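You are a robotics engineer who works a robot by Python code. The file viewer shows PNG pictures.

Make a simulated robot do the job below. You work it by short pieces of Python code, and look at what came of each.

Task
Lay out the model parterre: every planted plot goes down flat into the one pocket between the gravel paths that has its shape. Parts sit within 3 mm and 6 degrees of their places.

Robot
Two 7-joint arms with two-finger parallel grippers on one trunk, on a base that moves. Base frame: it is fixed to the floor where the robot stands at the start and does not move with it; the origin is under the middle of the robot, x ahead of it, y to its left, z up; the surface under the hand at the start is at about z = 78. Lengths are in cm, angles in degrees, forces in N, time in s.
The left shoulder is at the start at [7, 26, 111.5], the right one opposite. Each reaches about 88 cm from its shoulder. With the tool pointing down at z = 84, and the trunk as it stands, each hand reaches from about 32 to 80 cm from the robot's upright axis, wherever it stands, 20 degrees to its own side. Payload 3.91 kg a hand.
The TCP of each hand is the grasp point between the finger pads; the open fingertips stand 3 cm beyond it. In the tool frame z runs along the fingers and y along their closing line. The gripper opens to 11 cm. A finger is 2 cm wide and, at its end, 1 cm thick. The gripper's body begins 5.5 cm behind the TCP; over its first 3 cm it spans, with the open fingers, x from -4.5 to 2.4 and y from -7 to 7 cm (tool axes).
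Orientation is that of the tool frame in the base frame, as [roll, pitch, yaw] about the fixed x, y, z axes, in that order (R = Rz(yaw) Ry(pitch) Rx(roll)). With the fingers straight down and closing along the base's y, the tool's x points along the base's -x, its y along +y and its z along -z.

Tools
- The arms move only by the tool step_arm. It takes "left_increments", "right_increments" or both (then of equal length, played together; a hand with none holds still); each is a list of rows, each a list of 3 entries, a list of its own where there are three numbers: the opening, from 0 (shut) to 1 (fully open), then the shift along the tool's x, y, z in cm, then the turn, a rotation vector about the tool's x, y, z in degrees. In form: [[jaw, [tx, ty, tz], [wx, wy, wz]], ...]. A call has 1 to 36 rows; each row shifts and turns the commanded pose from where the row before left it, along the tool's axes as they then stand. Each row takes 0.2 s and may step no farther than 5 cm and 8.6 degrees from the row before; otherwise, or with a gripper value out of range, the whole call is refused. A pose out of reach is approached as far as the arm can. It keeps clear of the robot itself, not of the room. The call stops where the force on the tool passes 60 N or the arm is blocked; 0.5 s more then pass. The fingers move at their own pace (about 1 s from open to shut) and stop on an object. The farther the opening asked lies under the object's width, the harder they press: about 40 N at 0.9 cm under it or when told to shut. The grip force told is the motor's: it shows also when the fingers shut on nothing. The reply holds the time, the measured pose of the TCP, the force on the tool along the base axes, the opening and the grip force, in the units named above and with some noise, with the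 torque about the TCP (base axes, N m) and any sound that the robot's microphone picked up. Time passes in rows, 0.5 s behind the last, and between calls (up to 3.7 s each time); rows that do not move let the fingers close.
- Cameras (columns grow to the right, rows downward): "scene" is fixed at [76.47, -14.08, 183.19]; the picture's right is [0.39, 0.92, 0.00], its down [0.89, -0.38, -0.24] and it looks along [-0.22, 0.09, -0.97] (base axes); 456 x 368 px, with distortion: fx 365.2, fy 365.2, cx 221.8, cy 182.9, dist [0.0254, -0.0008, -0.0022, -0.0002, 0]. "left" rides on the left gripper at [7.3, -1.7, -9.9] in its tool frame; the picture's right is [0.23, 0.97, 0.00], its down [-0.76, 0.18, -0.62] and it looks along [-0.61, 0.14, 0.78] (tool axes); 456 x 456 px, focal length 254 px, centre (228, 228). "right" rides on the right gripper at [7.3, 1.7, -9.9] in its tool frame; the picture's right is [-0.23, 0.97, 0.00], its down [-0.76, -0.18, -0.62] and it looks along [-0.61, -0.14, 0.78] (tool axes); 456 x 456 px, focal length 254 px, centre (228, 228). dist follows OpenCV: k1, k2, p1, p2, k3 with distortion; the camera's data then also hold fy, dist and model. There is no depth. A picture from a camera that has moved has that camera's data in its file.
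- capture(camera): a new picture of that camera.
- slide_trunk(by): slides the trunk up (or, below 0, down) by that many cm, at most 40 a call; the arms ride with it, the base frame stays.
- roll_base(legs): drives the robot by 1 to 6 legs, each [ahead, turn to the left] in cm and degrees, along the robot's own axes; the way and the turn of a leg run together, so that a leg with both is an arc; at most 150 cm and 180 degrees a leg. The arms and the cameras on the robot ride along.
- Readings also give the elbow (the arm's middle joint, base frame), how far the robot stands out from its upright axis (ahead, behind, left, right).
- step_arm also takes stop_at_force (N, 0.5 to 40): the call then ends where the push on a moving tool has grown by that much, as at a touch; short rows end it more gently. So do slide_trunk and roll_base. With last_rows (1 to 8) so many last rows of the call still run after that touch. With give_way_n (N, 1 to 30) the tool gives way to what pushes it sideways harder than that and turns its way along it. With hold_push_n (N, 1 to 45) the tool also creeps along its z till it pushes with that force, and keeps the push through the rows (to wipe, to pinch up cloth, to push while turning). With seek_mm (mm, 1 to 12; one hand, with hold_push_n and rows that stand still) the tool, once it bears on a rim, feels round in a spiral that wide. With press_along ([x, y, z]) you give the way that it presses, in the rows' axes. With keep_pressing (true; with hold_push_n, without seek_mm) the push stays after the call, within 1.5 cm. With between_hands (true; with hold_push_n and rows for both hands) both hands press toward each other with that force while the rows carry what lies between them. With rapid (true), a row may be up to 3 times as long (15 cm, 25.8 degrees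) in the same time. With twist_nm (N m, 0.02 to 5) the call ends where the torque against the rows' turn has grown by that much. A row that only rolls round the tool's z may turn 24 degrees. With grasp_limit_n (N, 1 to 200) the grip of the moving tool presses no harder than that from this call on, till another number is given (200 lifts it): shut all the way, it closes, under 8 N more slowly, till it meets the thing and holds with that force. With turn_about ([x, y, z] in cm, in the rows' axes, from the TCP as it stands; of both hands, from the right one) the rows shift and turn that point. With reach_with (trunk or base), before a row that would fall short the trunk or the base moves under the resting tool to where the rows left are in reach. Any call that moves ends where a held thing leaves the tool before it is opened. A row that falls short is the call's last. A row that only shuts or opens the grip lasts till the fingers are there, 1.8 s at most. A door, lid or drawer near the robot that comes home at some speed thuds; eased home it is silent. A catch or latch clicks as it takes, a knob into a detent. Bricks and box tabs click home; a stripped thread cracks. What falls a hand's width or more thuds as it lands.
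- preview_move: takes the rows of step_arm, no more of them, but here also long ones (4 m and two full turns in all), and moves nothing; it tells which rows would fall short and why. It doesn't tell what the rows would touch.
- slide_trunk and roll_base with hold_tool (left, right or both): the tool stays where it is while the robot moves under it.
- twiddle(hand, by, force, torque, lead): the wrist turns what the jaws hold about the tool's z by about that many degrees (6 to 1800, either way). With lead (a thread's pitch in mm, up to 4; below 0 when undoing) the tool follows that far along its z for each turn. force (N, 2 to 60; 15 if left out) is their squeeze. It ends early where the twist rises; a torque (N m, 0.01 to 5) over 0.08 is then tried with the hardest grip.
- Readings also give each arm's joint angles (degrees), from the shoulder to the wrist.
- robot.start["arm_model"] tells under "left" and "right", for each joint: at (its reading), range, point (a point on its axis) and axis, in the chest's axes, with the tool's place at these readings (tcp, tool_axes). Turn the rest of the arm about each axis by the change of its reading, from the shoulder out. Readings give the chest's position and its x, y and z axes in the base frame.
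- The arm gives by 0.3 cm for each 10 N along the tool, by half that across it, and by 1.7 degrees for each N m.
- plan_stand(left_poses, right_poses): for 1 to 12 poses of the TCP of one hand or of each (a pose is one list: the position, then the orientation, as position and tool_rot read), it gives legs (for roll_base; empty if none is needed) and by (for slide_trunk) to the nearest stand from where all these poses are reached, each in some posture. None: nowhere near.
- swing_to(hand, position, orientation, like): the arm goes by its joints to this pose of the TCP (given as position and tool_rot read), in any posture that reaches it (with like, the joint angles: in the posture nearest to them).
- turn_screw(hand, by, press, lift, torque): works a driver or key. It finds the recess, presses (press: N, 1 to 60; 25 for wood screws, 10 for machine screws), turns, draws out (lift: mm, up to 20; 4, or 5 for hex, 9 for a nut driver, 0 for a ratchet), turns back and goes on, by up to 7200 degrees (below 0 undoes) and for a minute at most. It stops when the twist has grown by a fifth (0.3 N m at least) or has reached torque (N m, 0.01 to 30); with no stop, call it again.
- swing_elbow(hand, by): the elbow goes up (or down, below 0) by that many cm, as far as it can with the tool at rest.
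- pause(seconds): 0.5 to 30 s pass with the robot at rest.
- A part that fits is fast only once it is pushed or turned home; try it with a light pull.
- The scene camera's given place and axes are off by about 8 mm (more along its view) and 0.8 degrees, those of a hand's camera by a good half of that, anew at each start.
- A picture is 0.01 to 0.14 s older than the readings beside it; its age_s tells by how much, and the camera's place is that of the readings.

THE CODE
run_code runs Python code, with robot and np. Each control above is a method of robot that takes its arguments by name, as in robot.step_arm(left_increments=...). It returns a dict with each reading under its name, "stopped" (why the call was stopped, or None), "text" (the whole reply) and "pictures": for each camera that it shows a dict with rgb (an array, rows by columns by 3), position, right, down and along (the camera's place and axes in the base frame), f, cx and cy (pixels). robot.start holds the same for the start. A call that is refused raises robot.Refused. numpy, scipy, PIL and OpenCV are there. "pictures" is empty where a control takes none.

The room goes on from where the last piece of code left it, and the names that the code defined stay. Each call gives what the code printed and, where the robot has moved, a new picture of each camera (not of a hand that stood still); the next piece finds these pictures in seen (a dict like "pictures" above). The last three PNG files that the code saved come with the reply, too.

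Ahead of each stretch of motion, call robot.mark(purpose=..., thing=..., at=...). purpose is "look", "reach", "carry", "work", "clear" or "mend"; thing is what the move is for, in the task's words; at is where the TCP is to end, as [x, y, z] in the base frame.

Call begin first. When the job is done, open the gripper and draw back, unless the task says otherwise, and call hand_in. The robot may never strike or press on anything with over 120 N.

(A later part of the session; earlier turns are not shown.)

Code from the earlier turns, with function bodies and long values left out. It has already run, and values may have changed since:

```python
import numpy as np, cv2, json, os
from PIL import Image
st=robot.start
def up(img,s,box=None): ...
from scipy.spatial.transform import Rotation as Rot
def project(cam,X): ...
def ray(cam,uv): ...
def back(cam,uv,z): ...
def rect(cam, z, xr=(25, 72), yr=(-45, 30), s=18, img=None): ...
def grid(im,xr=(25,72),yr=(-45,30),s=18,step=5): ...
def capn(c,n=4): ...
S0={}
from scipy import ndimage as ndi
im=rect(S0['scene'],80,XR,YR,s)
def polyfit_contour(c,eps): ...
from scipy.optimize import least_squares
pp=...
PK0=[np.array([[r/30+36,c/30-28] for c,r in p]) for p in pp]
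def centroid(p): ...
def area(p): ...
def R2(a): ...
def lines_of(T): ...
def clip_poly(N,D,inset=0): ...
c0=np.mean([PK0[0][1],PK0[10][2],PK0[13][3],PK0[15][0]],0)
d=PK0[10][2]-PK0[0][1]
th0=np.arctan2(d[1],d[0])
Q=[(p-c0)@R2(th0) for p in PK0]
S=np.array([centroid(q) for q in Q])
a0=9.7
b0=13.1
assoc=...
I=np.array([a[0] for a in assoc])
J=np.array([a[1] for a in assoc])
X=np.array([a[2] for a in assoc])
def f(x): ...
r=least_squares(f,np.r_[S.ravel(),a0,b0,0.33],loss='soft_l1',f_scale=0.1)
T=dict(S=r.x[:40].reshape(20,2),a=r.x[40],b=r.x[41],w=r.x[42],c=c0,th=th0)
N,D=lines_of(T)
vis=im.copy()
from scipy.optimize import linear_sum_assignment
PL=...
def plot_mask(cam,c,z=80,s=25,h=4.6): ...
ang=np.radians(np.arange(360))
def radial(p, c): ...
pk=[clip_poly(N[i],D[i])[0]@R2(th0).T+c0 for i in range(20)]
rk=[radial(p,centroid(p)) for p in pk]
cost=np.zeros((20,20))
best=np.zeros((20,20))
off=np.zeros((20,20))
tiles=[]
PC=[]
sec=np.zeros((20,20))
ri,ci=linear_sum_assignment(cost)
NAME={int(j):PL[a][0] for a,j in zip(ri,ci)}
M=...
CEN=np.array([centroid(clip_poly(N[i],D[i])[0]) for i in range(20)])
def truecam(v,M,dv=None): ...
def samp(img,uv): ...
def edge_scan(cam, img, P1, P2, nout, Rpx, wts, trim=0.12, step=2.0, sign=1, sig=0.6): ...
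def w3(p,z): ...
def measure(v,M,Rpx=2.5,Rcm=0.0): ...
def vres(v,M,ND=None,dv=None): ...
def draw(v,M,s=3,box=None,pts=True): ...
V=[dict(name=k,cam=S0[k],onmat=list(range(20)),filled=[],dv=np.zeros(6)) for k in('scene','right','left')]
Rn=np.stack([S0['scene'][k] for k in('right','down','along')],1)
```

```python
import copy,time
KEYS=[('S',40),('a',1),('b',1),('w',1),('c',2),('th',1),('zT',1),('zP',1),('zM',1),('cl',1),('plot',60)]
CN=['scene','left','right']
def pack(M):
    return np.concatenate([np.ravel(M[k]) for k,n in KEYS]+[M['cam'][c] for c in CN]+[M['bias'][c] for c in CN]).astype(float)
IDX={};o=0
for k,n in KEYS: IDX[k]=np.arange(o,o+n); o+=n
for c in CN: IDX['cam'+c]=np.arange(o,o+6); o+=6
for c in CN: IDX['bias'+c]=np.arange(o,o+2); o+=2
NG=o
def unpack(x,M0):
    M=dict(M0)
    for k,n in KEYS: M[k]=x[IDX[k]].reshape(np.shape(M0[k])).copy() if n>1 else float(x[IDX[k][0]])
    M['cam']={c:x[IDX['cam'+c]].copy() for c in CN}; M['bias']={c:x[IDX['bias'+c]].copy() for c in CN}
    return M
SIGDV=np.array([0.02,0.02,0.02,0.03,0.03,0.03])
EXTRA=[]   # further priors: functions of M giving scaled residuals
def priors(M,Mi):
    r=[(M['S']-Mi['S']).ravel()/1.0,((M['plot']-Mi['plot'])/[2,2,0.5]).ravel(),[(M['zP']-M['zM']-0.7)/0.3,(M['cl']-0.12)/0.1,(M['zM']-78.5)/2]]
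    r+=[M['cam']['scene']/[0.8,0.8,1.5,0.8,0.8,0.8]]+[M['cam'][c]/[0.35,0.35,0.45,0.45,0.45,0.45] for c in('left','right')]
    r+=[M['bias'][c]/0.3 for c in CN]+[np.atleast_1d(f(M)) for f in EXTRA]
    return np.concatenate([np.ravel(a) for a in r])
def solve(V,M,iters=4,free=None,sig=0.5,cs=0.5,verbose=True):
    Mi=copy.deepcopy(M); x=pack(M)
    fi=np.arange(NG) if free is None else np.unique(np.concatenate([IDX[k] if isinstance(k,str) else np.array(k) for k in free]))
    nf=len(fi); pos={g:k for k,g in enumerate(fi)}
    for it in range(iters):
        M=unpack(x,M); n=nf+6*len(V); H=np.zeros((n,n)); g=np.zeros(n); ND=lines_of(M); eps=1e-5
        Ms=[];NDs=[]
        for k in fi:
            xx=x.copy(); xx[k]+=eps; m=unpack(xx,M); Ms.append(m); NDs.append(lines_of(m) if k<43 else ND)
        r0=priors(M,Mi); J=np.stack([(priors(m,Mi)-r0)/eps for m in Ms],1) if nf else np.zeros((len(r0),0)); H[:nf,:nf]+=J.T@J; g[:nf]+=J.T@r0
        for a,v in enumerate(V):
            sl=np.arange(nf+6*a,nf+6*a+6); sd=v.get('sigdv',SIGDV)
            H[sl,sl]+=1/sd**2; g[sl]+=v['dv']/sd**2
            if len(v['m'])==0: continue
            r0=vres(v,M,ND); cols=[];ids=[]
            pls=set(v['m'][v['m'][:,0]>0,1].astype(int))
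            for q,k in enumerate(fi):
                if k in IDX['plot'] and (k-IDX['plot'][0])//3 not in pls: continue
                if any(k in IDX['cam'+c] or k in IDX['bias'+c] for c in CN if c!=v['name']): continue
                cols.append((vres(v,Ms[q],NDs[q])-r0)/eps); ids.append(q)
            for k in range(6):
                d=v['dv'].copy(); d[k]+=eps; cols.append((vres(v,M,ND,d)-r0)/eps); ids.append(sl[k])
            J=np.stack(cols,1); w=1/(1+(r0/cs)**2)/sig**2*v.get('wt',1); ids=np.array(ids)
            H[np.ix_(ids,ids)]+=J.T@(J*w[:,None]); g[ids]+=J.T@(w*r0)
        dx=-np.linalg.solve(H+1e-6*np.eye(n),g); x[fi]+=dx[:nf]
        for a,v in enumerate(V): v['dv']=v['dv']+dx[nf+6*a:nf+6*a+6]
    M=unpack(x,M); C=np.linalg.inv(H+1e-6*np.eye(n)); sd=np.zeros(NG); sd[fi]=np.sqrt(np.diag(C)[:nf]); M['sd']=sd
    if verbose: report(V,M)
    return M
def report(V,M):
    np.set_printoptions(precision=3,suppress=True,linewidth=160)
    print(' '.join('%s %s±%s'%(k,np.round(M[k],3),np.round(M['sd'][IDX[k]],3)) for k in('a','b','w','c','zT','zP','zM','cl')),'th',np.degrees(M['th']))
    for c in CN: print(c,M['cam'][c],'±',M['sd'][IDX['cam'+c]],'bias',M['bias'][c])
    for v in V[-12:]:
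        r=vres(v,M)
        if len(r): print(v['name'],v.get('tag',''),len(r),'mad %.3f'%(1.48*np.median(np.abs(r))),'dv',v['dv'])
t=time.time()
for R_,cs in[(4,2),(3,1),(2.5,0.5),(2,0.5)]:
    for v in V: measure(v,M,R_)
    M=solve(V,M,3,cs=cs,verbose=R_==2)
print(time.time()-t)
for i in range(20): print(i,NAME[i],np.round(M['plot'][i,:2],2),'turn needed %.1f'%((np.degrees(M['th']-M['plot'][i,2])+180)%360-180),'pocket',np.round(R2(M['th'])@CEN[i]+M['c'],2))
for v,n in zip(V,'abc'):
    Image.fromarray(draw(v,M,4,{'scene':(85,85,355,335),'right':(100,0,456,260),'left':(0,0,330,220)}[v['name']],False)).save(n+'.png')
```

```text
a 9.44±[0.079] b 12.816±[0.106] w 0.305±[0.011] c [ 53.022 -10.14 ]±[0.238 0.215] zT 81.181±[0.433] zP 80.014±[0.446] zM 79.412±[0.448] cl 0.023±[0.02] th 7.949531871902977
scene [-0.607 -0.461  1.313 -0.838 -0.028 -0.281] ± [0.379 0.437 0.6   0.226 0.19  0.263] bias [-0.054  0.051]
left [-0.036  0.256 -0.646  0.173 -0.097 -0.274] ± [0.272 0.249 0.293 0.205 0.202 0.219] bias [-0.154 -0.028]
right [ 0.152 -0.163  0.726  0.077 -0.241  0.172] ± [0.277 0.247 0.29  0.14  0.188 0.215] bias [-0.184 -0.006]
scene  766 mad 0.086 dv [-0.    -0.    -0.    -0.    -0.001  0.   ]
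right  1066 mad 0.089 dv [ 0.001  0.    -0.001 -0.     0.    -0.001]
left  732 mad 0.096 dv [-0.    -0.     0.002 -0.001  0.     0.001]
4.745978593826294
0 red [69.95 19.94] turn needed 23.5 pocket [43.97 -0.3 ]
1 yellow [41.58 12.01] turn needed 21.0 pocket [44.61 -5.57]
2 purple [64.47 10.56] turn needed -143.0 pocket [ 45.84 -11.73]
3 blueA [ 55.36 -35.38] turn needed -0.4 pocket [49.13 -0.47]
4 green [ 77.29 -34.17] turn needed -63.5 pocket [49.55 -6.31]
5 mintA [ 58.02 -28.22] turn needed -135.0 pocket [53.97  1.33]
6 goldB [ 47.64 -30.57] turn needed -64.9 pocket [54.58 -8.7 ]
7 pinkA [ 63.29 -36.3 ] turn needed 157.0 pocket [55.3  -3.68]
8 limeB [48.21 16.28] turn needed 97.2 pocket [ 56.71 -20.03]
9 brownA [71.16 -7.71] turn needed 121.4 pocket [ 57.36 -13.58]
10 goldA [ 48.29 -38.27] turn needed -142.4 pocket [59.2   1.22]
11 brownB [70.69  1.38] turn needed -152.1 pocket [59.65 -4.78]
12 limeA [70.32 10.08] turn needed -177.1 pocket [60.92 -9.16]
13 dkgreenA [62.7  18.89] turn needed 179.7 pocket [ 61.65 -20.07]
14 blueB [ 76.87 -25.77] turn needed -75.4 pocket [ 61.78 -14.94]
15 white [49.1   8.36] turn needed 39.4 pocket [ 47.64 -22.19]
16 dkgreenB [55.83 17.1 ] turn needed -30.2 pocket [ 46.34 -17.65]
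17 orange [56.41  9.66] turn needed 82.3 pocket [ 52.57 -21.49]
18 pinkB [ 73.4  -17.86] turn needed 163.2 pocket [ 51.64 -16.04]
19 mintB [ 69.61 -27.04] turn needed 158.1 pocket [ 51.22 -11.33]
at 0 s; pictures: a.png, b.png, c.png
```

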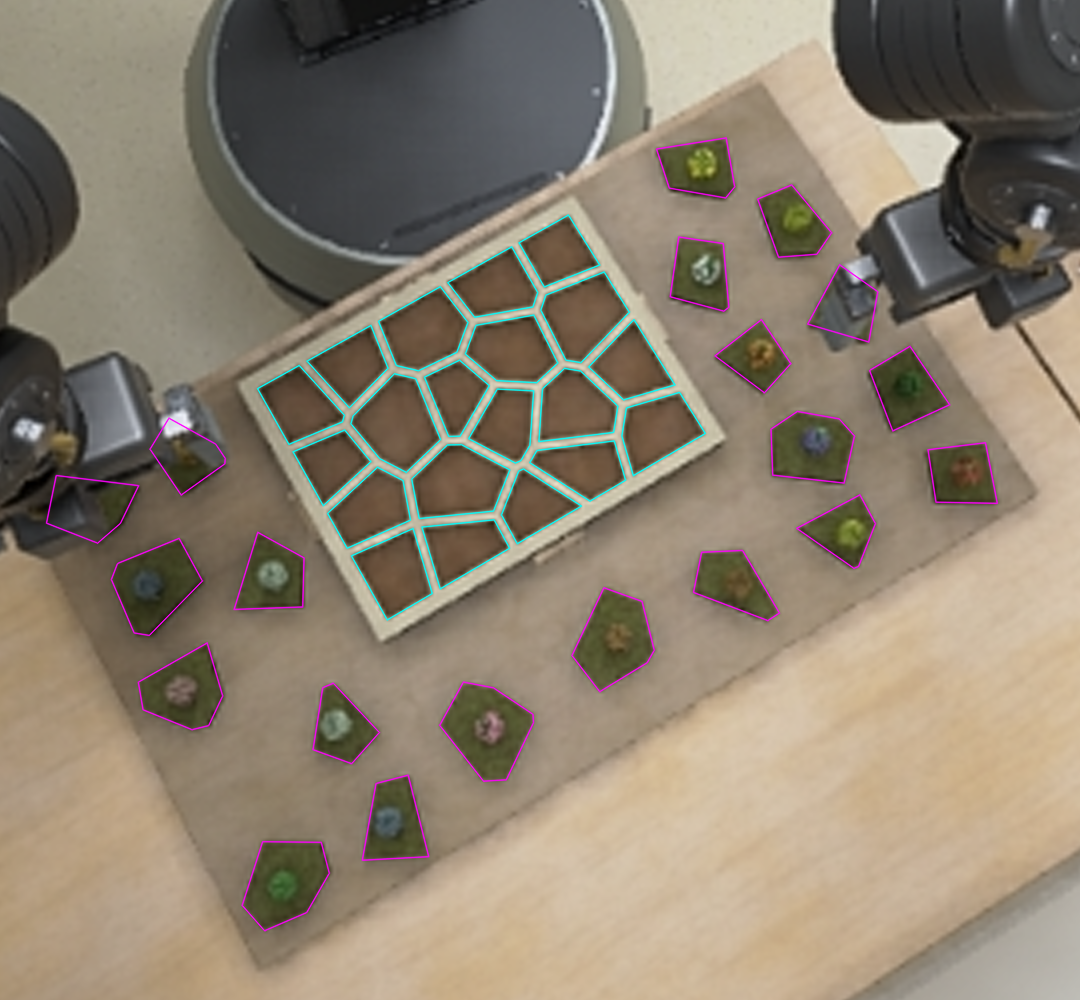

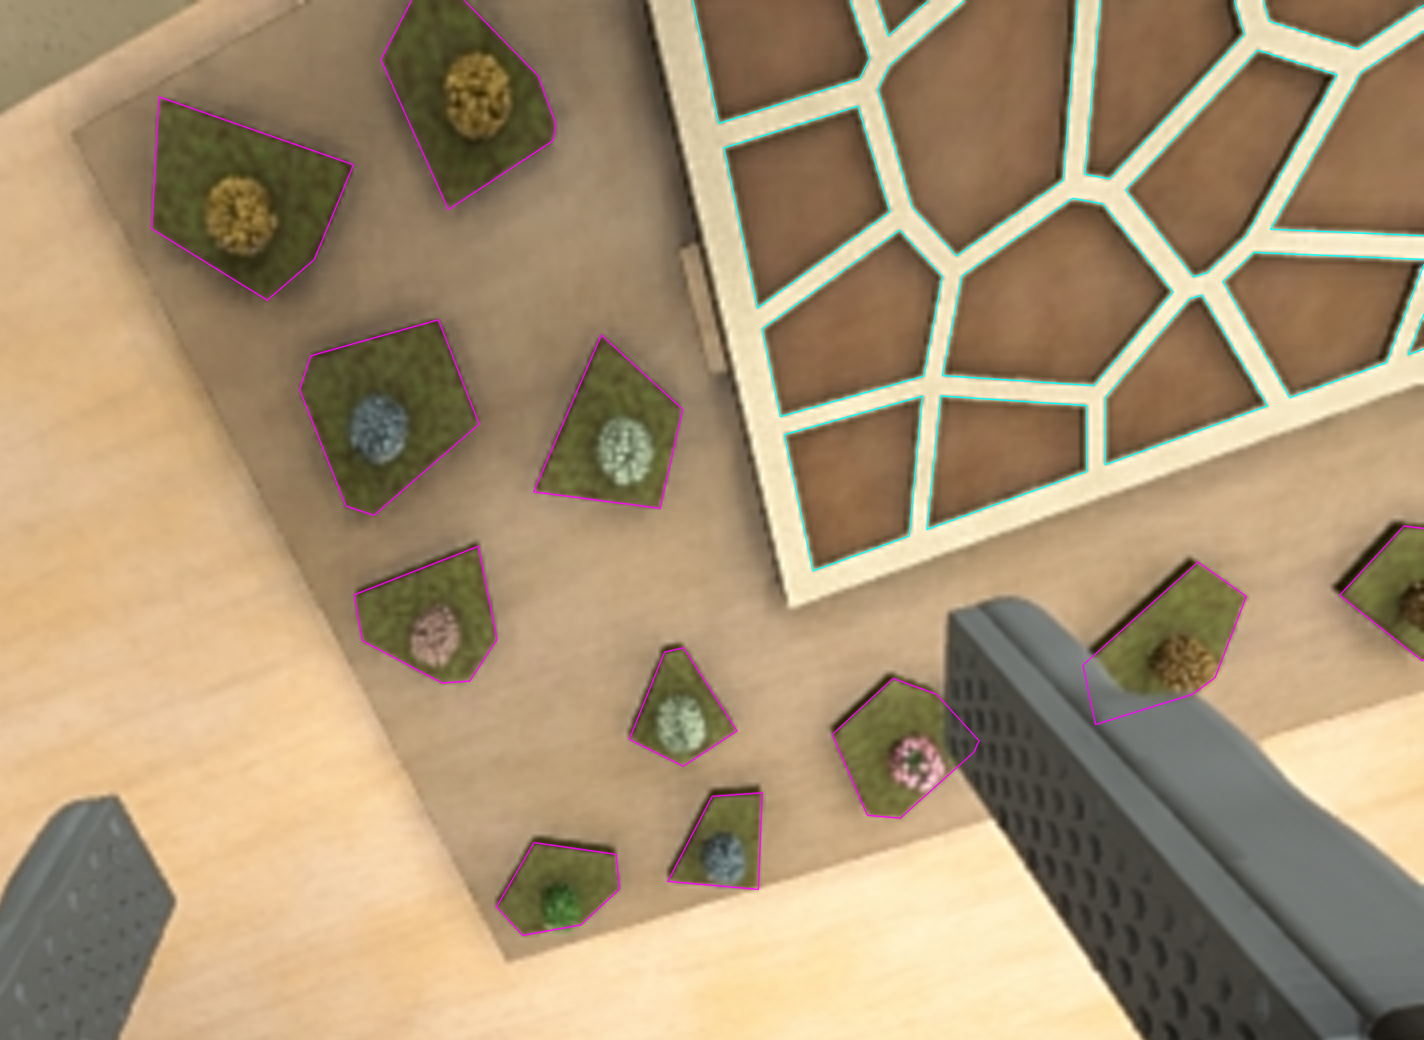

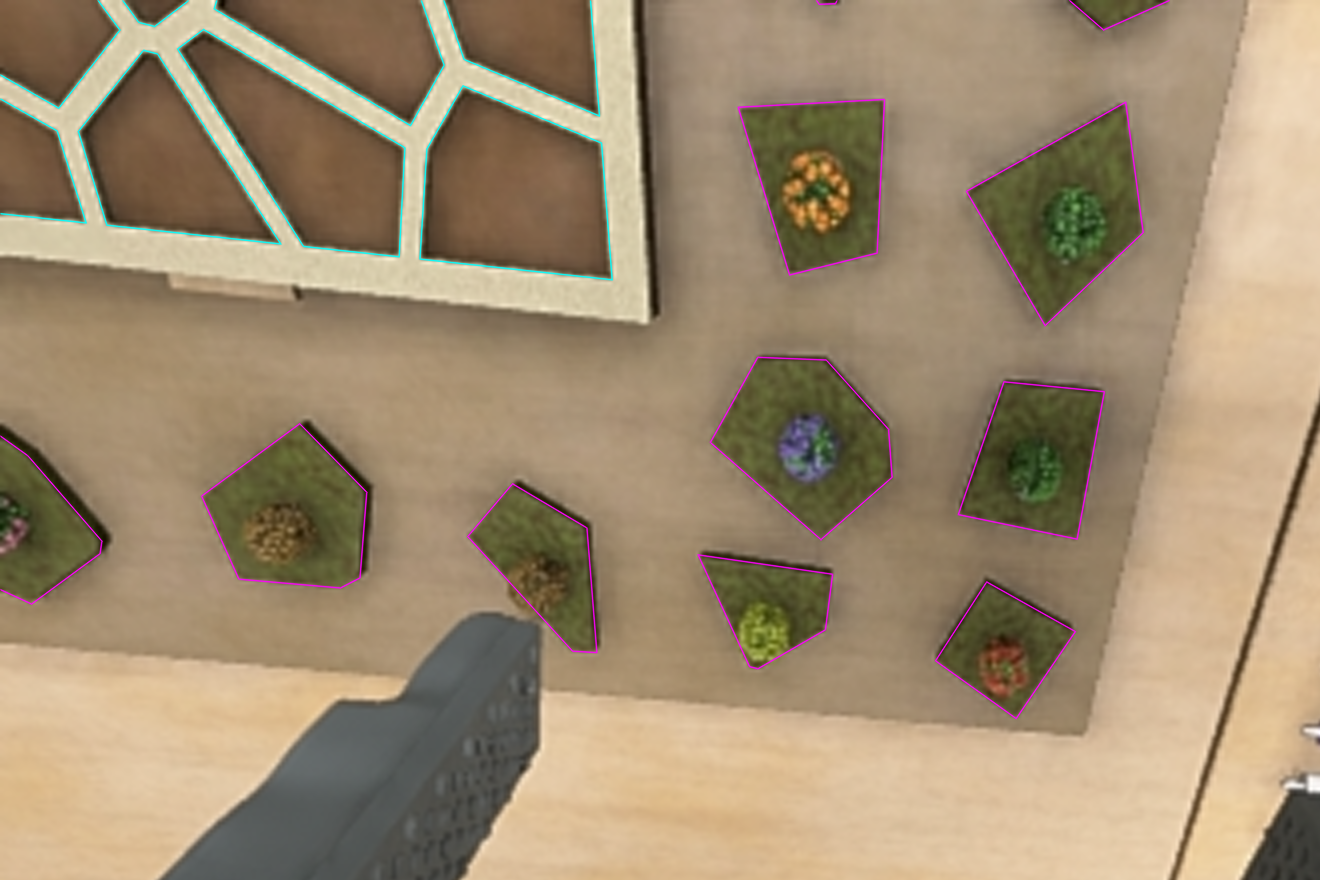

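```python
for i in range(20):
    o=[]
    for v in V:
        r=vres(v,M); k=(v['m'][:,0]>0)&(v['m'][:,1]==i)
        o.append('%s %d %.2f'%(v['name'],k.sum(),np.sqrt(np.mean(r[k]**2)) if k.any() else 0))
    print(i,NAME[i],o)
AM=st['arm_model']
def fk(hand,q,full=False):
    m=AM[hand]; R=np.eye(3); t=np.zeros(3); ax=[];pt=[]
    for k in range(7):
        a=R@np.array(m['axis'][k]); a/=np.linalg.norm(a); p=R@np.array(m['point'][k])+t; ax.append(a);pt.append(p)
        Rk=Rot.from_rotvec(a*np.radians(q[k]-m['at'][k])).as_matrix(); R=Rk@R; t=Rk@(t-p)+p
    P_=R@np.array(m['tcp'])+t; Rt=R@np.array(m['tool_axes']).T
    return (P_,Rt,np.array(ax),np.array(pt)) if full else (P_,Rt)
def Rdown(psi): return Rot.from_euler('z',psi,degrees=True).as_matrix()@np.diag([-1.,1,-1])
def ik(hand,p,R,q0,iters=60,margin=0.5):
    q=np.array(q0,float); rg=np.array(AM[hand]['range']); lo,hi=rg[:,0]+margin,rg[:,1]-margin
    for it in range(iters):
        P_,Rt,ax,pt=fk(hand,q,True); e=np.r_[p-P_,20*Rot.from_matrix(R@Rt.T).as_rotvec()]
        if np.linalg.norm(e)<0.02: break
        J=np.vstack([np.cross(ax,P_-pt).T,20*ax.T]); act=np.ones(7,bool)
        for _ in range(3):
            Ja=J*act; dq=np.degrees(Ja.T@np.linalg.solve(Ja@Ja.T+1.0*np.eye(6),e))
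            bad=((q<=lo+1e-6)&(dq<0))|((q>=hi-1e-6)&(dq>0))
            if not (bad&act).any(): break
            act&=~bad
        dq*=min(1,15/max(np.abs(dq).max(),1e-9)); q=np.clip(q+dq,lo,hi)
    return q,np.linalg.norm(e)
POCK=np.array([R2(M['th'])@CEN[i]+M['c'] for i in range(20)])
HAND={i:('left' if M['plot'][i,1]>0 else 'right') for i in range(20)}
for bx in(0,7):
    print('base',bx)
    for i in range(20):
        h=HAND[i]; o=[]
        for xy,z in((M['plot'][i,:2],83.5),(POCK[i],84.5)):
            ps=-130 if h=='left' else 130
            q0=np.array(AM[h]['at']); q0[6]=0
            q,e=ik(h,np.array([xy[0]-bx,xy[1],z-111.46]),Rdown(ps),q0)
            neutral=ps-q[6] if h=='left' else ps+q[6]
            o.append('%s e%.1f n%.0f'%(np.round(q[:6]).astype(int),e,neutral))
        print(i,h,*o)
L=[[*M['plot'][i,:2],83.5,180,0,50] for i in(0,11,1,12)]+[[*POCK[i],84.5,180,0,20] for i in(13,15,0,8,17)]
Rr=[[*M['plot'][i,:2],83.5,180,0,-50] for i in(4,14,9,18,10)]+[[*POCK[i],84.5,180,0,-20] for i in(10,3,5)]
print(robot.plan_stand(left_poses=[list(map(float,a)) for a in L],right_poses=[list(map(float,a)) for a in Rr]))
```

```text
0 red ['scene 20 0.12', 'right 0 0.00', 'left 33 0.06']
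1 yellow ['scene 17 0.08', 'right 0 0.00', 'left 0 0.00']
2 purple ['scene 22 0.14', 'right 0 0.00', 'left 55 0.10']
3 blueA ['scene 25 0.15', 'right 58 0.12', 'left 0 0.00']
4 green ['scene 25 0.10', 'right 27 0.09', 'left 0 0.00']
5 mintA ['scene 22 0.18', 'right 53 0.10', 'left 0 0.00']
6 goldB ['scene 8 0.20', 'right 45 0.30', 'left 0 0.00']
7 pinkA ['scene 22 0.10', 'right 37 0.09', 'left 0 0.00']
8 limeB ['scene 18 0.08', 'right 0 0.00', 'left 2 0.11']
9 brownA ['scene 25 0.10', 'right 28 0.13', 'left 53 0.12']
10 goldA ['scene 5 0.15', 'right 67 0.18', 'left 0 0.00']
11 brownB ['scene 20 0.12', 'right 18 0.16', 'left 37 0.10']
12 limeA ['scene 19 0.10', 'right 0 0.00', 'left 32 0.10']
13 dkgreenA ['scene 20 0.10', 'right 0 0.00', 'left 55 0.11']
14 blueB ['scene 23 0.08', 'right 23 0.10', 'left 0 0.00']
15 white ['scene 19 0.11', 'right 0 0.00', 'left 0 0.00']
16 dkgreenB ['scene 4 0.29', 'right 0 0.00', 'left 66 0.12']
17 orange ['scene 16 0.12', 'right 0 0.00', 'left 60 0.13']
18 pinkB ['scene 24 0.12', 'right 25 0.15', 'left 23 0.08']
19 mintB ['scene 17 0.11', 'right 24 0.10', 'left 0 0.00']
base 0
0 left [  96   -1 -137   32  -66   42] e0.0 n-130 [ 100   -1 -105  102  -73    7] e0.0 n-193
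1 left [ 100   17 -107  122  -73    1] e0.0 n-194 [ 100   -9 -105   92  -73   10] e0.0 n-191
2 left [  99    0 -121   55  -69   25] e0.0 n-147 [ 100  -19 -107   76  -73   14] e0.0 n-186
3 right [ 108   38 -128   93  -63   13] e0.0 n143 [ 104   -2 -113   93  -66   13] e0.0 n184
4 right [  90    4 -146   12  -57   58] e5.4 n121 [ 105    7 -114  100  -65   11] e0.0 n182
5 right [ 106   29 -125   88  -63   15] e0.0 n148 [ 103   -6 -116   77  -66   19] e0.0 n175
6 right [ 109   41 -124  114  -65    5] e0.0 n160 [ 105    8 -117   89  -65   15] e0.0 n171
7 right [ 104   28 -131   67  -62   24] e0.0 n131 [ 104    0 -117   81  -66   18] e0.0 n172
8 left [ 101   23 -110  110  -72    4] e0.0 n-176 [ 100  -22 -116   57  -59   22] e6.7 n-175
9 right [  93  -16 -146   22  -59   55] e2.2 n144 [ 105   12 -119   86  -65   16] e0.0 n163
10 right [ 112   49 -128  109  -65    6] e0.0 n146 [ 102  -11 -121   60  -66   26] e0.0 n163
11 left [  91  -22 -146   17  -60   56] e3.4 n-147 [  99  -18 -120   46  -71   29] e0.0 n-157
12 left [  93  -15 -146   21  -63   54] e0.8 n-138 [ 104  -22 -136   51  -52   42] e2.7 n-173
13 left [ 101   14 -119   70  -68   19] e0.0 n-147 [ 102  -22 -127   54  -48   34] e9.3 n-179
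14 right [  97    4 -146   34  -45   50] e4.7 n142 [ 104    9 -123   72  -65   22] e0.0 n154
15 left [ 100   11 -109  101  -72    6] e0.0 n-180 [  98  -22 -107   67  -68   17] e7.1 n-181
16 left [ 101   19 -114   91  -70   10] e0.0 n-161 [ 91 -22 -92  63 -84   1] e2.1 n-176
17 left [ 100    9 -112   83  -70   12] e0.0 n-164 [ 85 -22 -81  51 -84 -11] e5.6 n-161
18 right [  97   -4 -146   34  -51   50] e2.4 n145 [ 106   19 -118  103  -65   10] e0.0 n172
19 right [  98    8 -137   40  -63   40] e0.0 n129 [ 105   13 -116  100  -65   11] e0.0 n176
base 7
0 left [ 101   15 -120   69  -68   19] e0.0 n-145 [ 100   -3 -103  116  -74    3] e0.0 n-209
1 left [ 100   14 -106  137  -74   -3] e0.0 n-211 [ 100  -10 -102  106  -74    6] e0.0 n-206
2 left [ 100    9 -113   81  -70   13] e0.0 n-162 [ 100  -19 -103   91  -74   10] e0.0 n-200
3 right [ 111   46 -127  111  -65    6] e0.0 n151 [ 105   -1 -111  108  -66    8] e0.0 n199
4 right [  96   10 -144   32  -61   47] e0.0 n121 [ 106    7 -112  115  -65    6] e0.0 n196
5 right [ 108   35 -123  106  -64    8] e0.0 n159 [ 104   -4 -112   95  -66   12] e0.0 n189
6 right [ 110   45 -124  130  -66   -1] e0.0 n170 [ 105   11 -114  107  -65    9] e0.0 n185
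7 right [ 108   38 -128   90  -63   14] e0.0 n140 [ 105    3 -113   99  -66   11] e0.0 n185
8 left [ 101   24 -109  126  -73    0] e0.0 n-191 [ 88 -22 -86  56 -84  -5] e4.1 n-168
9 right [ 100   -4 -126   54  -65   29] e0.0 n152 [ 106   17 -117  104  -65    9] e0.0 n176
10 right [ 114   56 -128  124  -68    1] e0.0 n154 [ 104   -5 -115   83  -66   17] e0.0 n178
11 left [  97  -14 -125   41  -70   32] e0.0 n-149 [ 100  -10 -110   73  -72   16] e0.0 n-174
12 left [  99    1 -119   59  -69   23] e0.0 n-150 [ 100  -19 -113   58  -72   22] e0.0 n-169
13 left [ 101   22 -114   92  -70   10] e0.0 n-160 [  95  -22 -107   52  -72   16] e6.3 n-167
14 right [  98    6 -138   38  -63   41] e0.0 n129 [ 105   16 -119   94  -65   13] e0.0 n167
15 left [ 100   12 -106  117  -73    2] e0.0 n-195 [ 87 -22 -87  74 -84  -5] e4.6 n-185
16 left [ 101   24 -111  109  -71    5] e0.0 n-174 [ 91 -22 -92  78 -84   1] e1.8 n-191
17 left [ 100   13 -109  102  -72    6] e0.0 n-179 [ 87 -22 -86  64 -84  -5] e4.4 n-176
18 right [ 101    6 -128   55  -64   29] e0.0 n143 [ 107   22 -116  119  -65    4] e0.0 n185
19 right [ 104   22 -127   73  -63   21] e0.0 n142 [ 106   15 -114  117  -65    5] e0.0 n190
{'stopped': None, 'text': 'legs: [[0.0, -71.6], [23.72, 0.0], [0.0, 86.6]]\nby: 0.0', 'legs': [[0.0, -71.6], [23.72, 0.0], [0.0, 86.6]], 'by': 0.0, 'pictures': {}}
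at 0 s; pictures: scene
```

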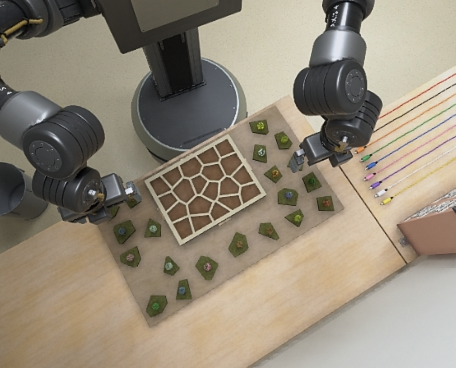

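```python
def Rof(rot): return Rot.from_euler('xyz',rot,degrees=True).as_matrix()
def rows_from(p0,R0,way):
    # way: list of (jaw,p,R) absolute -> tool-frame increments
    rows=[];p,R=np.array(p0,float),R0
    for jaw,p1,R1 in way:
        rows.append([float(jaw),[float(a) for a in R.T@(np.array(p1)-p)],[float(a) for a in np.degrees(Rot.from_matrix(R.T@R1).as_rotvec())]]); p,R=np.array(p1,float),R1
    return rows
p0=np.array(st['left_position']);R0=Rof(st['left_tool_rot'])
t=time.time()
for tgt in[(40,-22),(40,-12),(55,-10)]:
    way=[(1,[55,14,90],Rdown(-80)),(1,[*tgt,88],Rdown(-170)),(1,[*tgt,84.5],Rdown(-170))]
    r=robot.preview_move(left_increments=rows_from(p0,R0,way))
    print(tgt,{k:v for k,v in r.items() if k!='pictures'},time.time()-t)
```

```text
(40, -22) {'stopped': None, 'text': "left hand would fall short: row 2, 3 (row 2: the arm would meet the robot's body; short by 10.1 cm and 23.0 degrees; no clear posture reaches the last pose from here; it does with the tool turned by [-15.0, -3.0, 0.0] degrees about the base axes; with reach_with the robot looks for a place from which the rows are in reach)", 'left hand would fall short': "row 2, 3 (row 2: the arm would meet the robot's body; short by 10.1 cm and 23.0 degrees; no clear posture reaches the last pose from here; it does with the tool turned by [-15.0, -3.0, 0.0] degrees about the base axes; with reach_with the robot looks for a place from which the rows are in reach)"} 0.4303765296936035
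(40, -12) {'stopped': None, 'text': 'every row is in reach', 'every row is in reach': ''} 0.5883519649505615
(55, -10) {'stopped': None, 'text': 'every row is in reach', 'every row is in reach': ''} 0.72843337059021
at 0 s; pictures: scene
```

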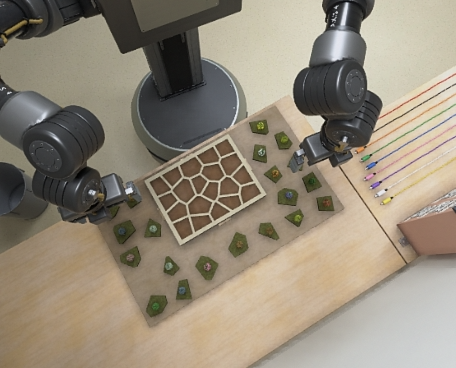

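```python
def okL(x,y):
    ps=-130-np.degrees(np.arctan2(26-y,x-7))*0.8
    way=[(1,[55,14,92],Rdown(-80)),(1,[x,y,89],Rdown(ps)),(1,[x,y,83.5],Rdown(ps))]
    r=robot.preview_move(left_increments=rows_from(p0,R0,way))
    return 'every row' in r['text'],r['text']
BD={}
for x in(26,30,34,38,42,46,50,54,58,62,66,70,73):
    lo,hi=-30,26
    if not okL(x,hi)[0]: print(x,'no',okL(x,hi)[1][:150]); continue
    for k in range(6):
        m_=(lo+hi)/2
        if okL(x,m_)[0]: hi=m_
        else: lo=m_
    BD[x]=hi; print(x,round(hi,1),okL(x,lo)[1][28:130])
```

```text
26 no left hand would fall short: row 2, 3 (row 2: joint 4 at its end (1 is at the shoulder); short by 9.9 cm and 15.0 degrees; the last pose is in reach wi
30 no left hand would fall short: row 2, 3 (row 2: joint 3, 4 at its end (1 is at the shoulder); short by 5.6 cm and 10.0 degrees; the last pose is in reach
34 no left hand would fall short: row 2, 3 (row 2: joint 4 at its end (1 is at the shoulder); short by 1.7 cm and 3.0 degrees; another posture of the arm re
38 -11.6 row 2 (row 2: the arm would meet the robot's body; short by 1.5 cm and 4.0 degrees; another posture of
42 -12.5 row 2 (row 2: the arm would meet the robot's body; short by 0.9 cm and 3.0 degrees; another posture of
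46 -12.5 row 2 (row 2: the arm would meet the robot's body; short by 0.7 cm and 2.0 degrees; another posture of
50 -11.6 row 2 (row 2: the arm would meet the robot's body; short by 0.4 cm and 1.0 degrees; another posture of
54 -10.8 row 3 (row 3: joint 2 at its end (1 is at the shoulder); short by 3.4 cm and 0.0 degrees; the last pos
58 -8.1 row 2, 3 (row 2: joint 2 at its end (1 is at the shoulder); short by 0.3 cm and 1.0 degrees; no clear 
62 -5.5 row 2, 3 (row 2: joint 2 at its end (1 is at the shoulder); short by 0.7 cm and 2.0 degrees; another p
66 -0.2 row 3 (row 3: joint 2, 3 at its end (1 is at the shoulder); short by 0.9 cm and 0.0 degrees; another p
70 12.0 row 2, 3 (row 2: joint 3 at its end (1 is at the shoulder); short by 0.3 cm and 1.0 degrees; another p
73 no left hand would fall short: row 2, 3 (row 2: joint 3 at its end (1 is at the shoulder); short by 2.2 cm and 5.0 degrees; another posture of the arm re
at 0 s; pictures: scene
```

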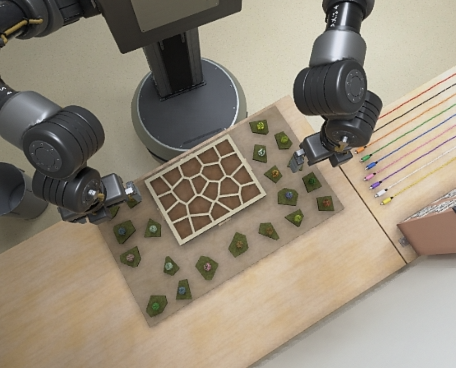

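```python
def tool_of(cam,hand):
    # tool pose that belongs to a hand camera's given pose
    Rn=np.stack([cam['right'],cam['down'],cam['along']],1); u,_,vt=np.linalg.svd(Rn); Rn=u@vt
    R=Rn@MOUNT[hand][1].T; return cam['position']-R@MOUNT[hand][0],R
MOUNT={}
for h in('left','right'):
    c=S0[h]; R=Rof(st[h+'_tool_rot']); Rn=np.stack([c['right'],c['down'],c['along']],1)
    print(h,R.T@(c['position']-np.array(st[h+'_position'])),'\n',R.T@Rn)
def gridpx(im,box,s,step=10):
    im=im.copy()
    for x in range((box[0]//step+1)*step,box[2],step):
        c=int((x-box[0]+0.5)*s); cv2.line(im,(c,0),(c,8),(255,0,0),1); cv2.putText(im,str(x),(c-12,20),0,0.4,(255,0,0),1)
    for y in range((box[1]//step+1)*step,box[3],step):
        r=int((y-box[1]+0.5)*s); cv2.line(im,(0,r),(8,r),(255,0,0),1); cv2.putText(im,str(y),(10,r+4),0,0.4,(255,0,0),1)
    return im
def crop(img,box,s): return gridpx(up(img,s,box),box,s)
Image.fromarray(np.hstack([crop(S0['left']['rgb'],(70,135,150,245),8),crop(S0['left']['rgb'],(295,180,375,290),8)])).save('a.png')
Image.fromarray(np.hstack([crop(S0['right']['rgb'],(80,180,160,290),8),crop(S0['right']['rgb'],(320,135,400,245),8)])).save('b.png')
Image.fromarray(np.hstack([crop(S0['right']['rgb'],(215,150,300,240),8),crop(S0['left']['rgb'],(170,85,255,175),8)])).save('c.png')
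```

```text
left [  7.41  -1.82 -10.13] 
 [[ 0.227 -0.762 -0.607]
 [ 0.974  0.177  0.142]
 [-0.001 -0.623  0.782]]
right [ 7.28   1.763 -9.993] 
 [[-0.228 -0.761 -0.608]
 [ 0.974 -0.18  -0.14 ]
 [-0.003 -0.624  0.782]]
at 0 s; pictures: a.png, b.png, c.png
```

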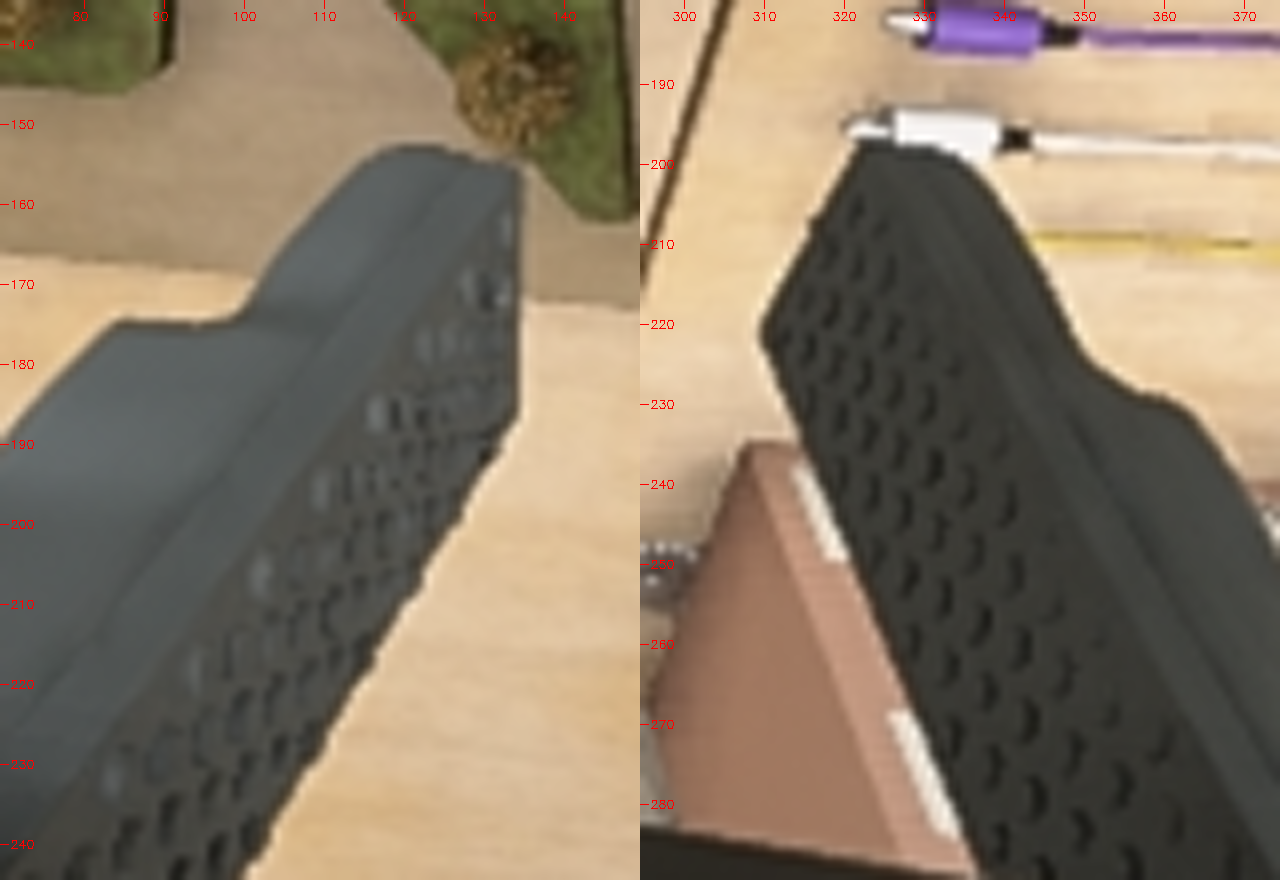

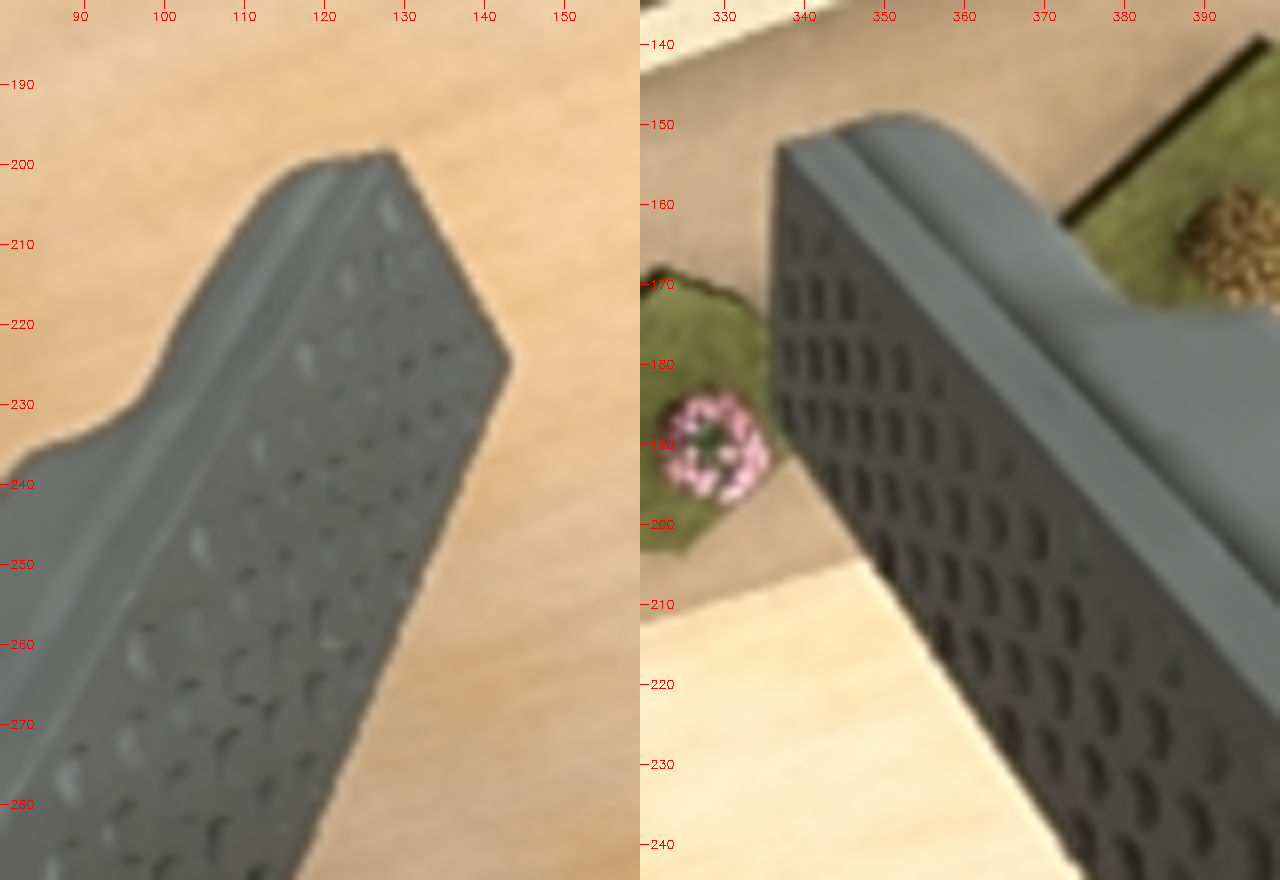

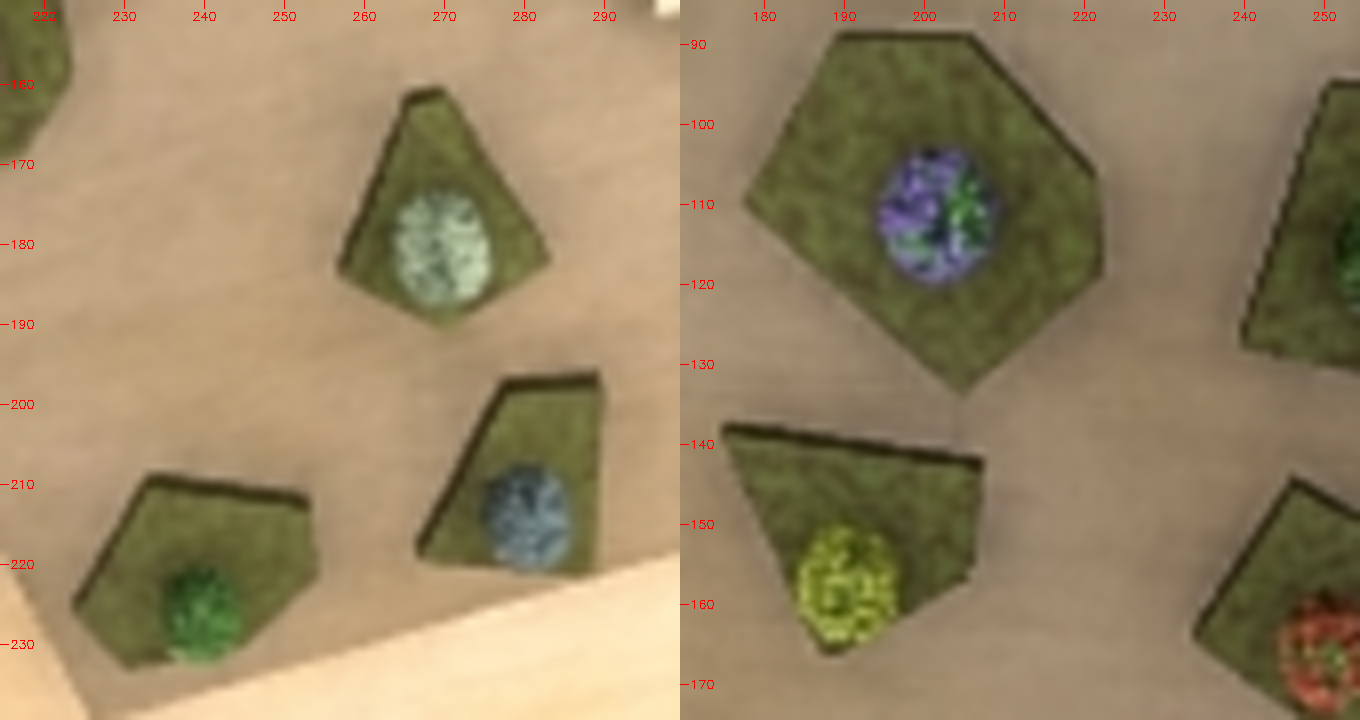

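```python
# nominal mounts (tool frame), rotation rebuilt from the description's exact symmetry
def nominal_mount(h):
    sgn=-1 if h=='left' else 1
    p=np.array([7.3,1.7*sgn,-9.9]); al=-p/np.linalg.norm(p)
    al=np.array([-0.607,-0.1415*sgn,0.782]); al/=np.linalg.norm(al)
    r=np.cross([0,0,1.],al); r/=np.linalg.norm(r); r=r*np.sign(r[1]); d=np.cross(al,r)
    return p,np.stack([r,d,al],1)
for h in('left','right'): MOUNT[h]=nominal_mount(h); print(MOUNT[h][1])
FT={'left':[((134.3,155.7),(1,-1)),((134.5,186),(-1,-1)),((321.7,197.3),(1,1)),((309.5,221.3),(-1,1))],
    'right':[((128.8,198.3),(1,-1)),((143.7,224.7),(-1,-1)),((336.5,152.5),(1,1)),((335.8,187),(-1,1))]}
def cam_in_tool(h,M):
    p,Rn=MOUNT[h]; d=M['cam'][h]; R=Rn@Rot.from_rotvec(np.radians(d[3:])).as_matrix()
    return dict(position=p+Rn@d[:3],right=R[:,0],down=R[:,1],along=R[:,2],R=R,f=254.2,cx=228.,cy=228.)
for h in('left','right'):
    c=cam_in_tool(h,M)
    def f(x): return np.concatenate([project(c,np.array([x[0]+s[0]*x[3],x[1]+s[1]*5.5,x[2]]))-np.array(u) for u,s in FT[h]])
    r=least_squares(f,[0,0,3,1]); print(h,'tip centre and half width in the tool frame',r.x,r.fun,'cam',c['position'])
def path(p0,R0,segs,vmax=4.0,wmax=8.0):
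    # segs: list of (jaw,p,psi or None); straight pieces, split into rows
    pass
print(robot.preview_move(left_increments=rows_from(p0,R0,[(0.4,[41.6,12,90],Rdown(-90)),(0.4,[41.6,12,83.5],Rdown(-90)),(0.4,[41.6,12,88],Rdown(-90)),(0.4,[44.6,-5.6,88],Rdown(-69)),(0.4,[44.6,-5.6,84],Rdown(-69))]))['text'])
print(robot.preview_move(left_increments=rows_from(p0,R0,[(0.4,[41.6,12,90],Rdown(-120)),(0.4,[41.6,12,83.5],Rdown(-120)),(0.4,[41.6,12,88],Rdown(-120)),(0.4,[44.6,-5.6,88],Rdown(-99)),(0.4,[44.6,-5.6,84],Rdown(-99))]))['text'])
```

```text
[[ 0.227 -0.762 -0.607]
 [ 0.974  0.178  0.142]
 [-0.    -0.623  0.782]]
[[-0.227 -0.762 -0.607]
 [ 0.974 -0.178 -0.142]
 [-0.    -0.623  0.782]]
left tip centre and half width in the tool frame [0.046 0.007 2.578 0.932] [ 0.143  0.536 -0.279 -0.009  0.509 -0.387 -0.41  -0.214] cam [  7.489  -1.781 -10.564]
right tip centre and half width in the tool frame [0.092 0.262 2.678 0.957] [-0.151 -0.442  0.076  0.079  0.165  0.418 -0.102 -0.1  ] cam [ 6.949  1.775 -9.231]
every row is in reach
every row is in reach
at 0 s; pictures: scene
```

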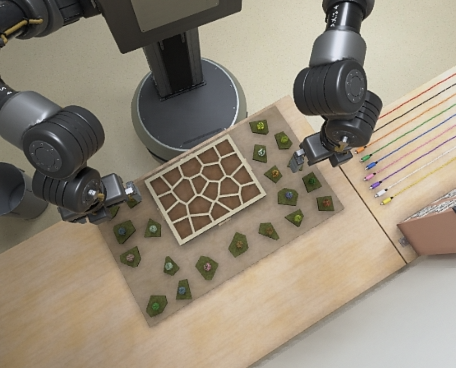

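```python
def psi_of(R,ref=0):
    a=np.degrees(np.arctan2(-R[1,0],-R[0,0])); return ref+(a-ref+180)%360-180
def trap(n,ramp=2):
    v=np.minimum(np.minimum(np.arange(n)+0.6,n-np.arange(n)-0.4)/(ramp+0.1),1.0); return np.cumsum(v)/v.sum()
def nrows(amount,vmax,nmin=2,ramp=2):
    n=nmin
    while np.diff(np.r_[0,trap(n,ramp)]).max()*abs(amount)>vmax: n+=1
    return n
def prof(n,k0,total,ramp=2):
    o=np.zeros(total); t=trap(n,ramp); o[k0:k0+n]=t[:total-k0]; o[k0+n:]=1; return o
H={h:dict(cam=S0[h],psi=0.0,jaw=1.0,read=st) for h in('left','right')}
for h in H: H[h]['p'],H[h]['R']=tool_of(S0[h],h)
LOG=[]
ONMAT=list(range(20)); FILLED=[]
def after(h,r,psi,n=3,tag=''):
    ps=[robot.capture(camera=h)['pictures'][h] for i in range(n)]
    cam=dict(ps[-1]); cam['rgb']=np.mean([p['rgb'].astype(np.float32) for p in ps],0).round().astype(np.uint8)
    p,R=tool_of(cam,h); H[h].update(cam=cam,p=p,R=R,psi=psi_of(R,psi),read=r)
    v=dict(name=h,cam=cam,onmat=list(ONMAT),filled=list(FILLED),dv=np.zeros(6),tag=tag,width=r[h+'_width'],read={k:r[k] for k in r if k not in('pictures','text')}); LOG.append(v)
    print(tag,'t',r['time_s'],'stopped',r['stopped'],'| camTCP',np.round(p,2),'psi %.2f'%H[h]['psi'],'tilt',np.round(np.degrees(R[:2,2]),2),'| read',r[h+'_position'],r[h+'_tool_rot'],'F',r[h+'_wrist_force'],'w',r[h+'_width'],'g',r[h+'_grasp_force'],'q',r[h+'_joint angles'])
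    for k in r:
        if 'sound' in k or 'heard' in k or 'short' in k: print('   ',k,r[k])
    return v
def play(h,way,tag='',psi=None,**kw):
    rows=rows_from(H[h]['p'],H[h]['R'],way)
    r=robot.step_arm(**{h+'_increments':rows},**kw); H[h]['jaw']=way[-1][0]
    return after(h,r,H[h]['psi'] if psi is None else psi,tag=tag),r
h='left'; pa=H[h]['p'].copy(); pb=np.array([*M['plot'][1,:2],89.0]); psb=-90
n=max(nrows(psb,8.0),nrows(np.linalg.norm(pb-pa),3.5)); s=trap(n)
way=[(1-0.58*min(1,1.5*a),pa+a*(pb-pa),Rdown(a*psb)) for a in s]
robot.mark(purpose='reach',thing='yellow planted plot',at=[float(pb[0]),float(pb[1]),83.3])
v,r=play(h,way,'hover1',psb)
print(r['text']); print(pb)
measure(v,M,4,0.5)
Image.fromarray(draw(v,M,3,(0,0,456,330))).save('a.png')
```

```text
hover1 t 3.4 stopped None | camTCP [41.67 12.06 88.92] psi -89.94 tilt [0.21 0.03] | read [41.85, 12.23, 88.97] [179.8, 0.0, 90.1] F [0.2, 0.0, 0.1] w 4.57 g 0.0 q [119.8, 13.0, -122.9, 124.8, -53.4, 10.2, 106.7]
time_s: 3.4
left_position: [41.85, 12.23, 88.97]
left_tool_rot: [179.8, 0.0, 90.1]
left_wrist_force: [0.2, 0.0, 0.1]
left_torque: [0.02, 0.02, 0.02]
left_width: 4.57
left_grasp_force: 0.0
left_joint angles: [119.8, 13.0, -122.9, 124.8, -53.4, 10.2, 106.7]
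left_elbow: [40.48, 31.75, 128.6]
right_position: [55.21, -31.07, 109.62]
right_tool_rot: [-179.9, 0.0, -180.0]
right_wrist_force: [0.0, 0.5, -0.2]
right_torque: [-0.01, 0.01, -0.02]
right_width: 10.98
right_grasp_force: 0.0
right_joint angles: [134.9, 27.9, -125.7, 84.6, -83.6, 39.4, 136.3]
right_elbow: [32.58, -41.39, 134.78]
left joints allow a turn about the tool's z of: [280.0, -60.0]
trunk travel left (down, up): [-62.5, 31.5]
robot x, y, heading: [-0.2, 0.19, -0.1]
stands out: [60.7, 28.4, 39.8, 49.9]
chest position: [0.06, -0.07, 111.51]
chest axes: [[1.0, 0.0, -0.0002], [0.0, 1.0, 0.0], [0.0002, 0.0, 1.0]]
[41.584 12.013 89.   ]
at 3 s; pictures: scene, left, a.png
```

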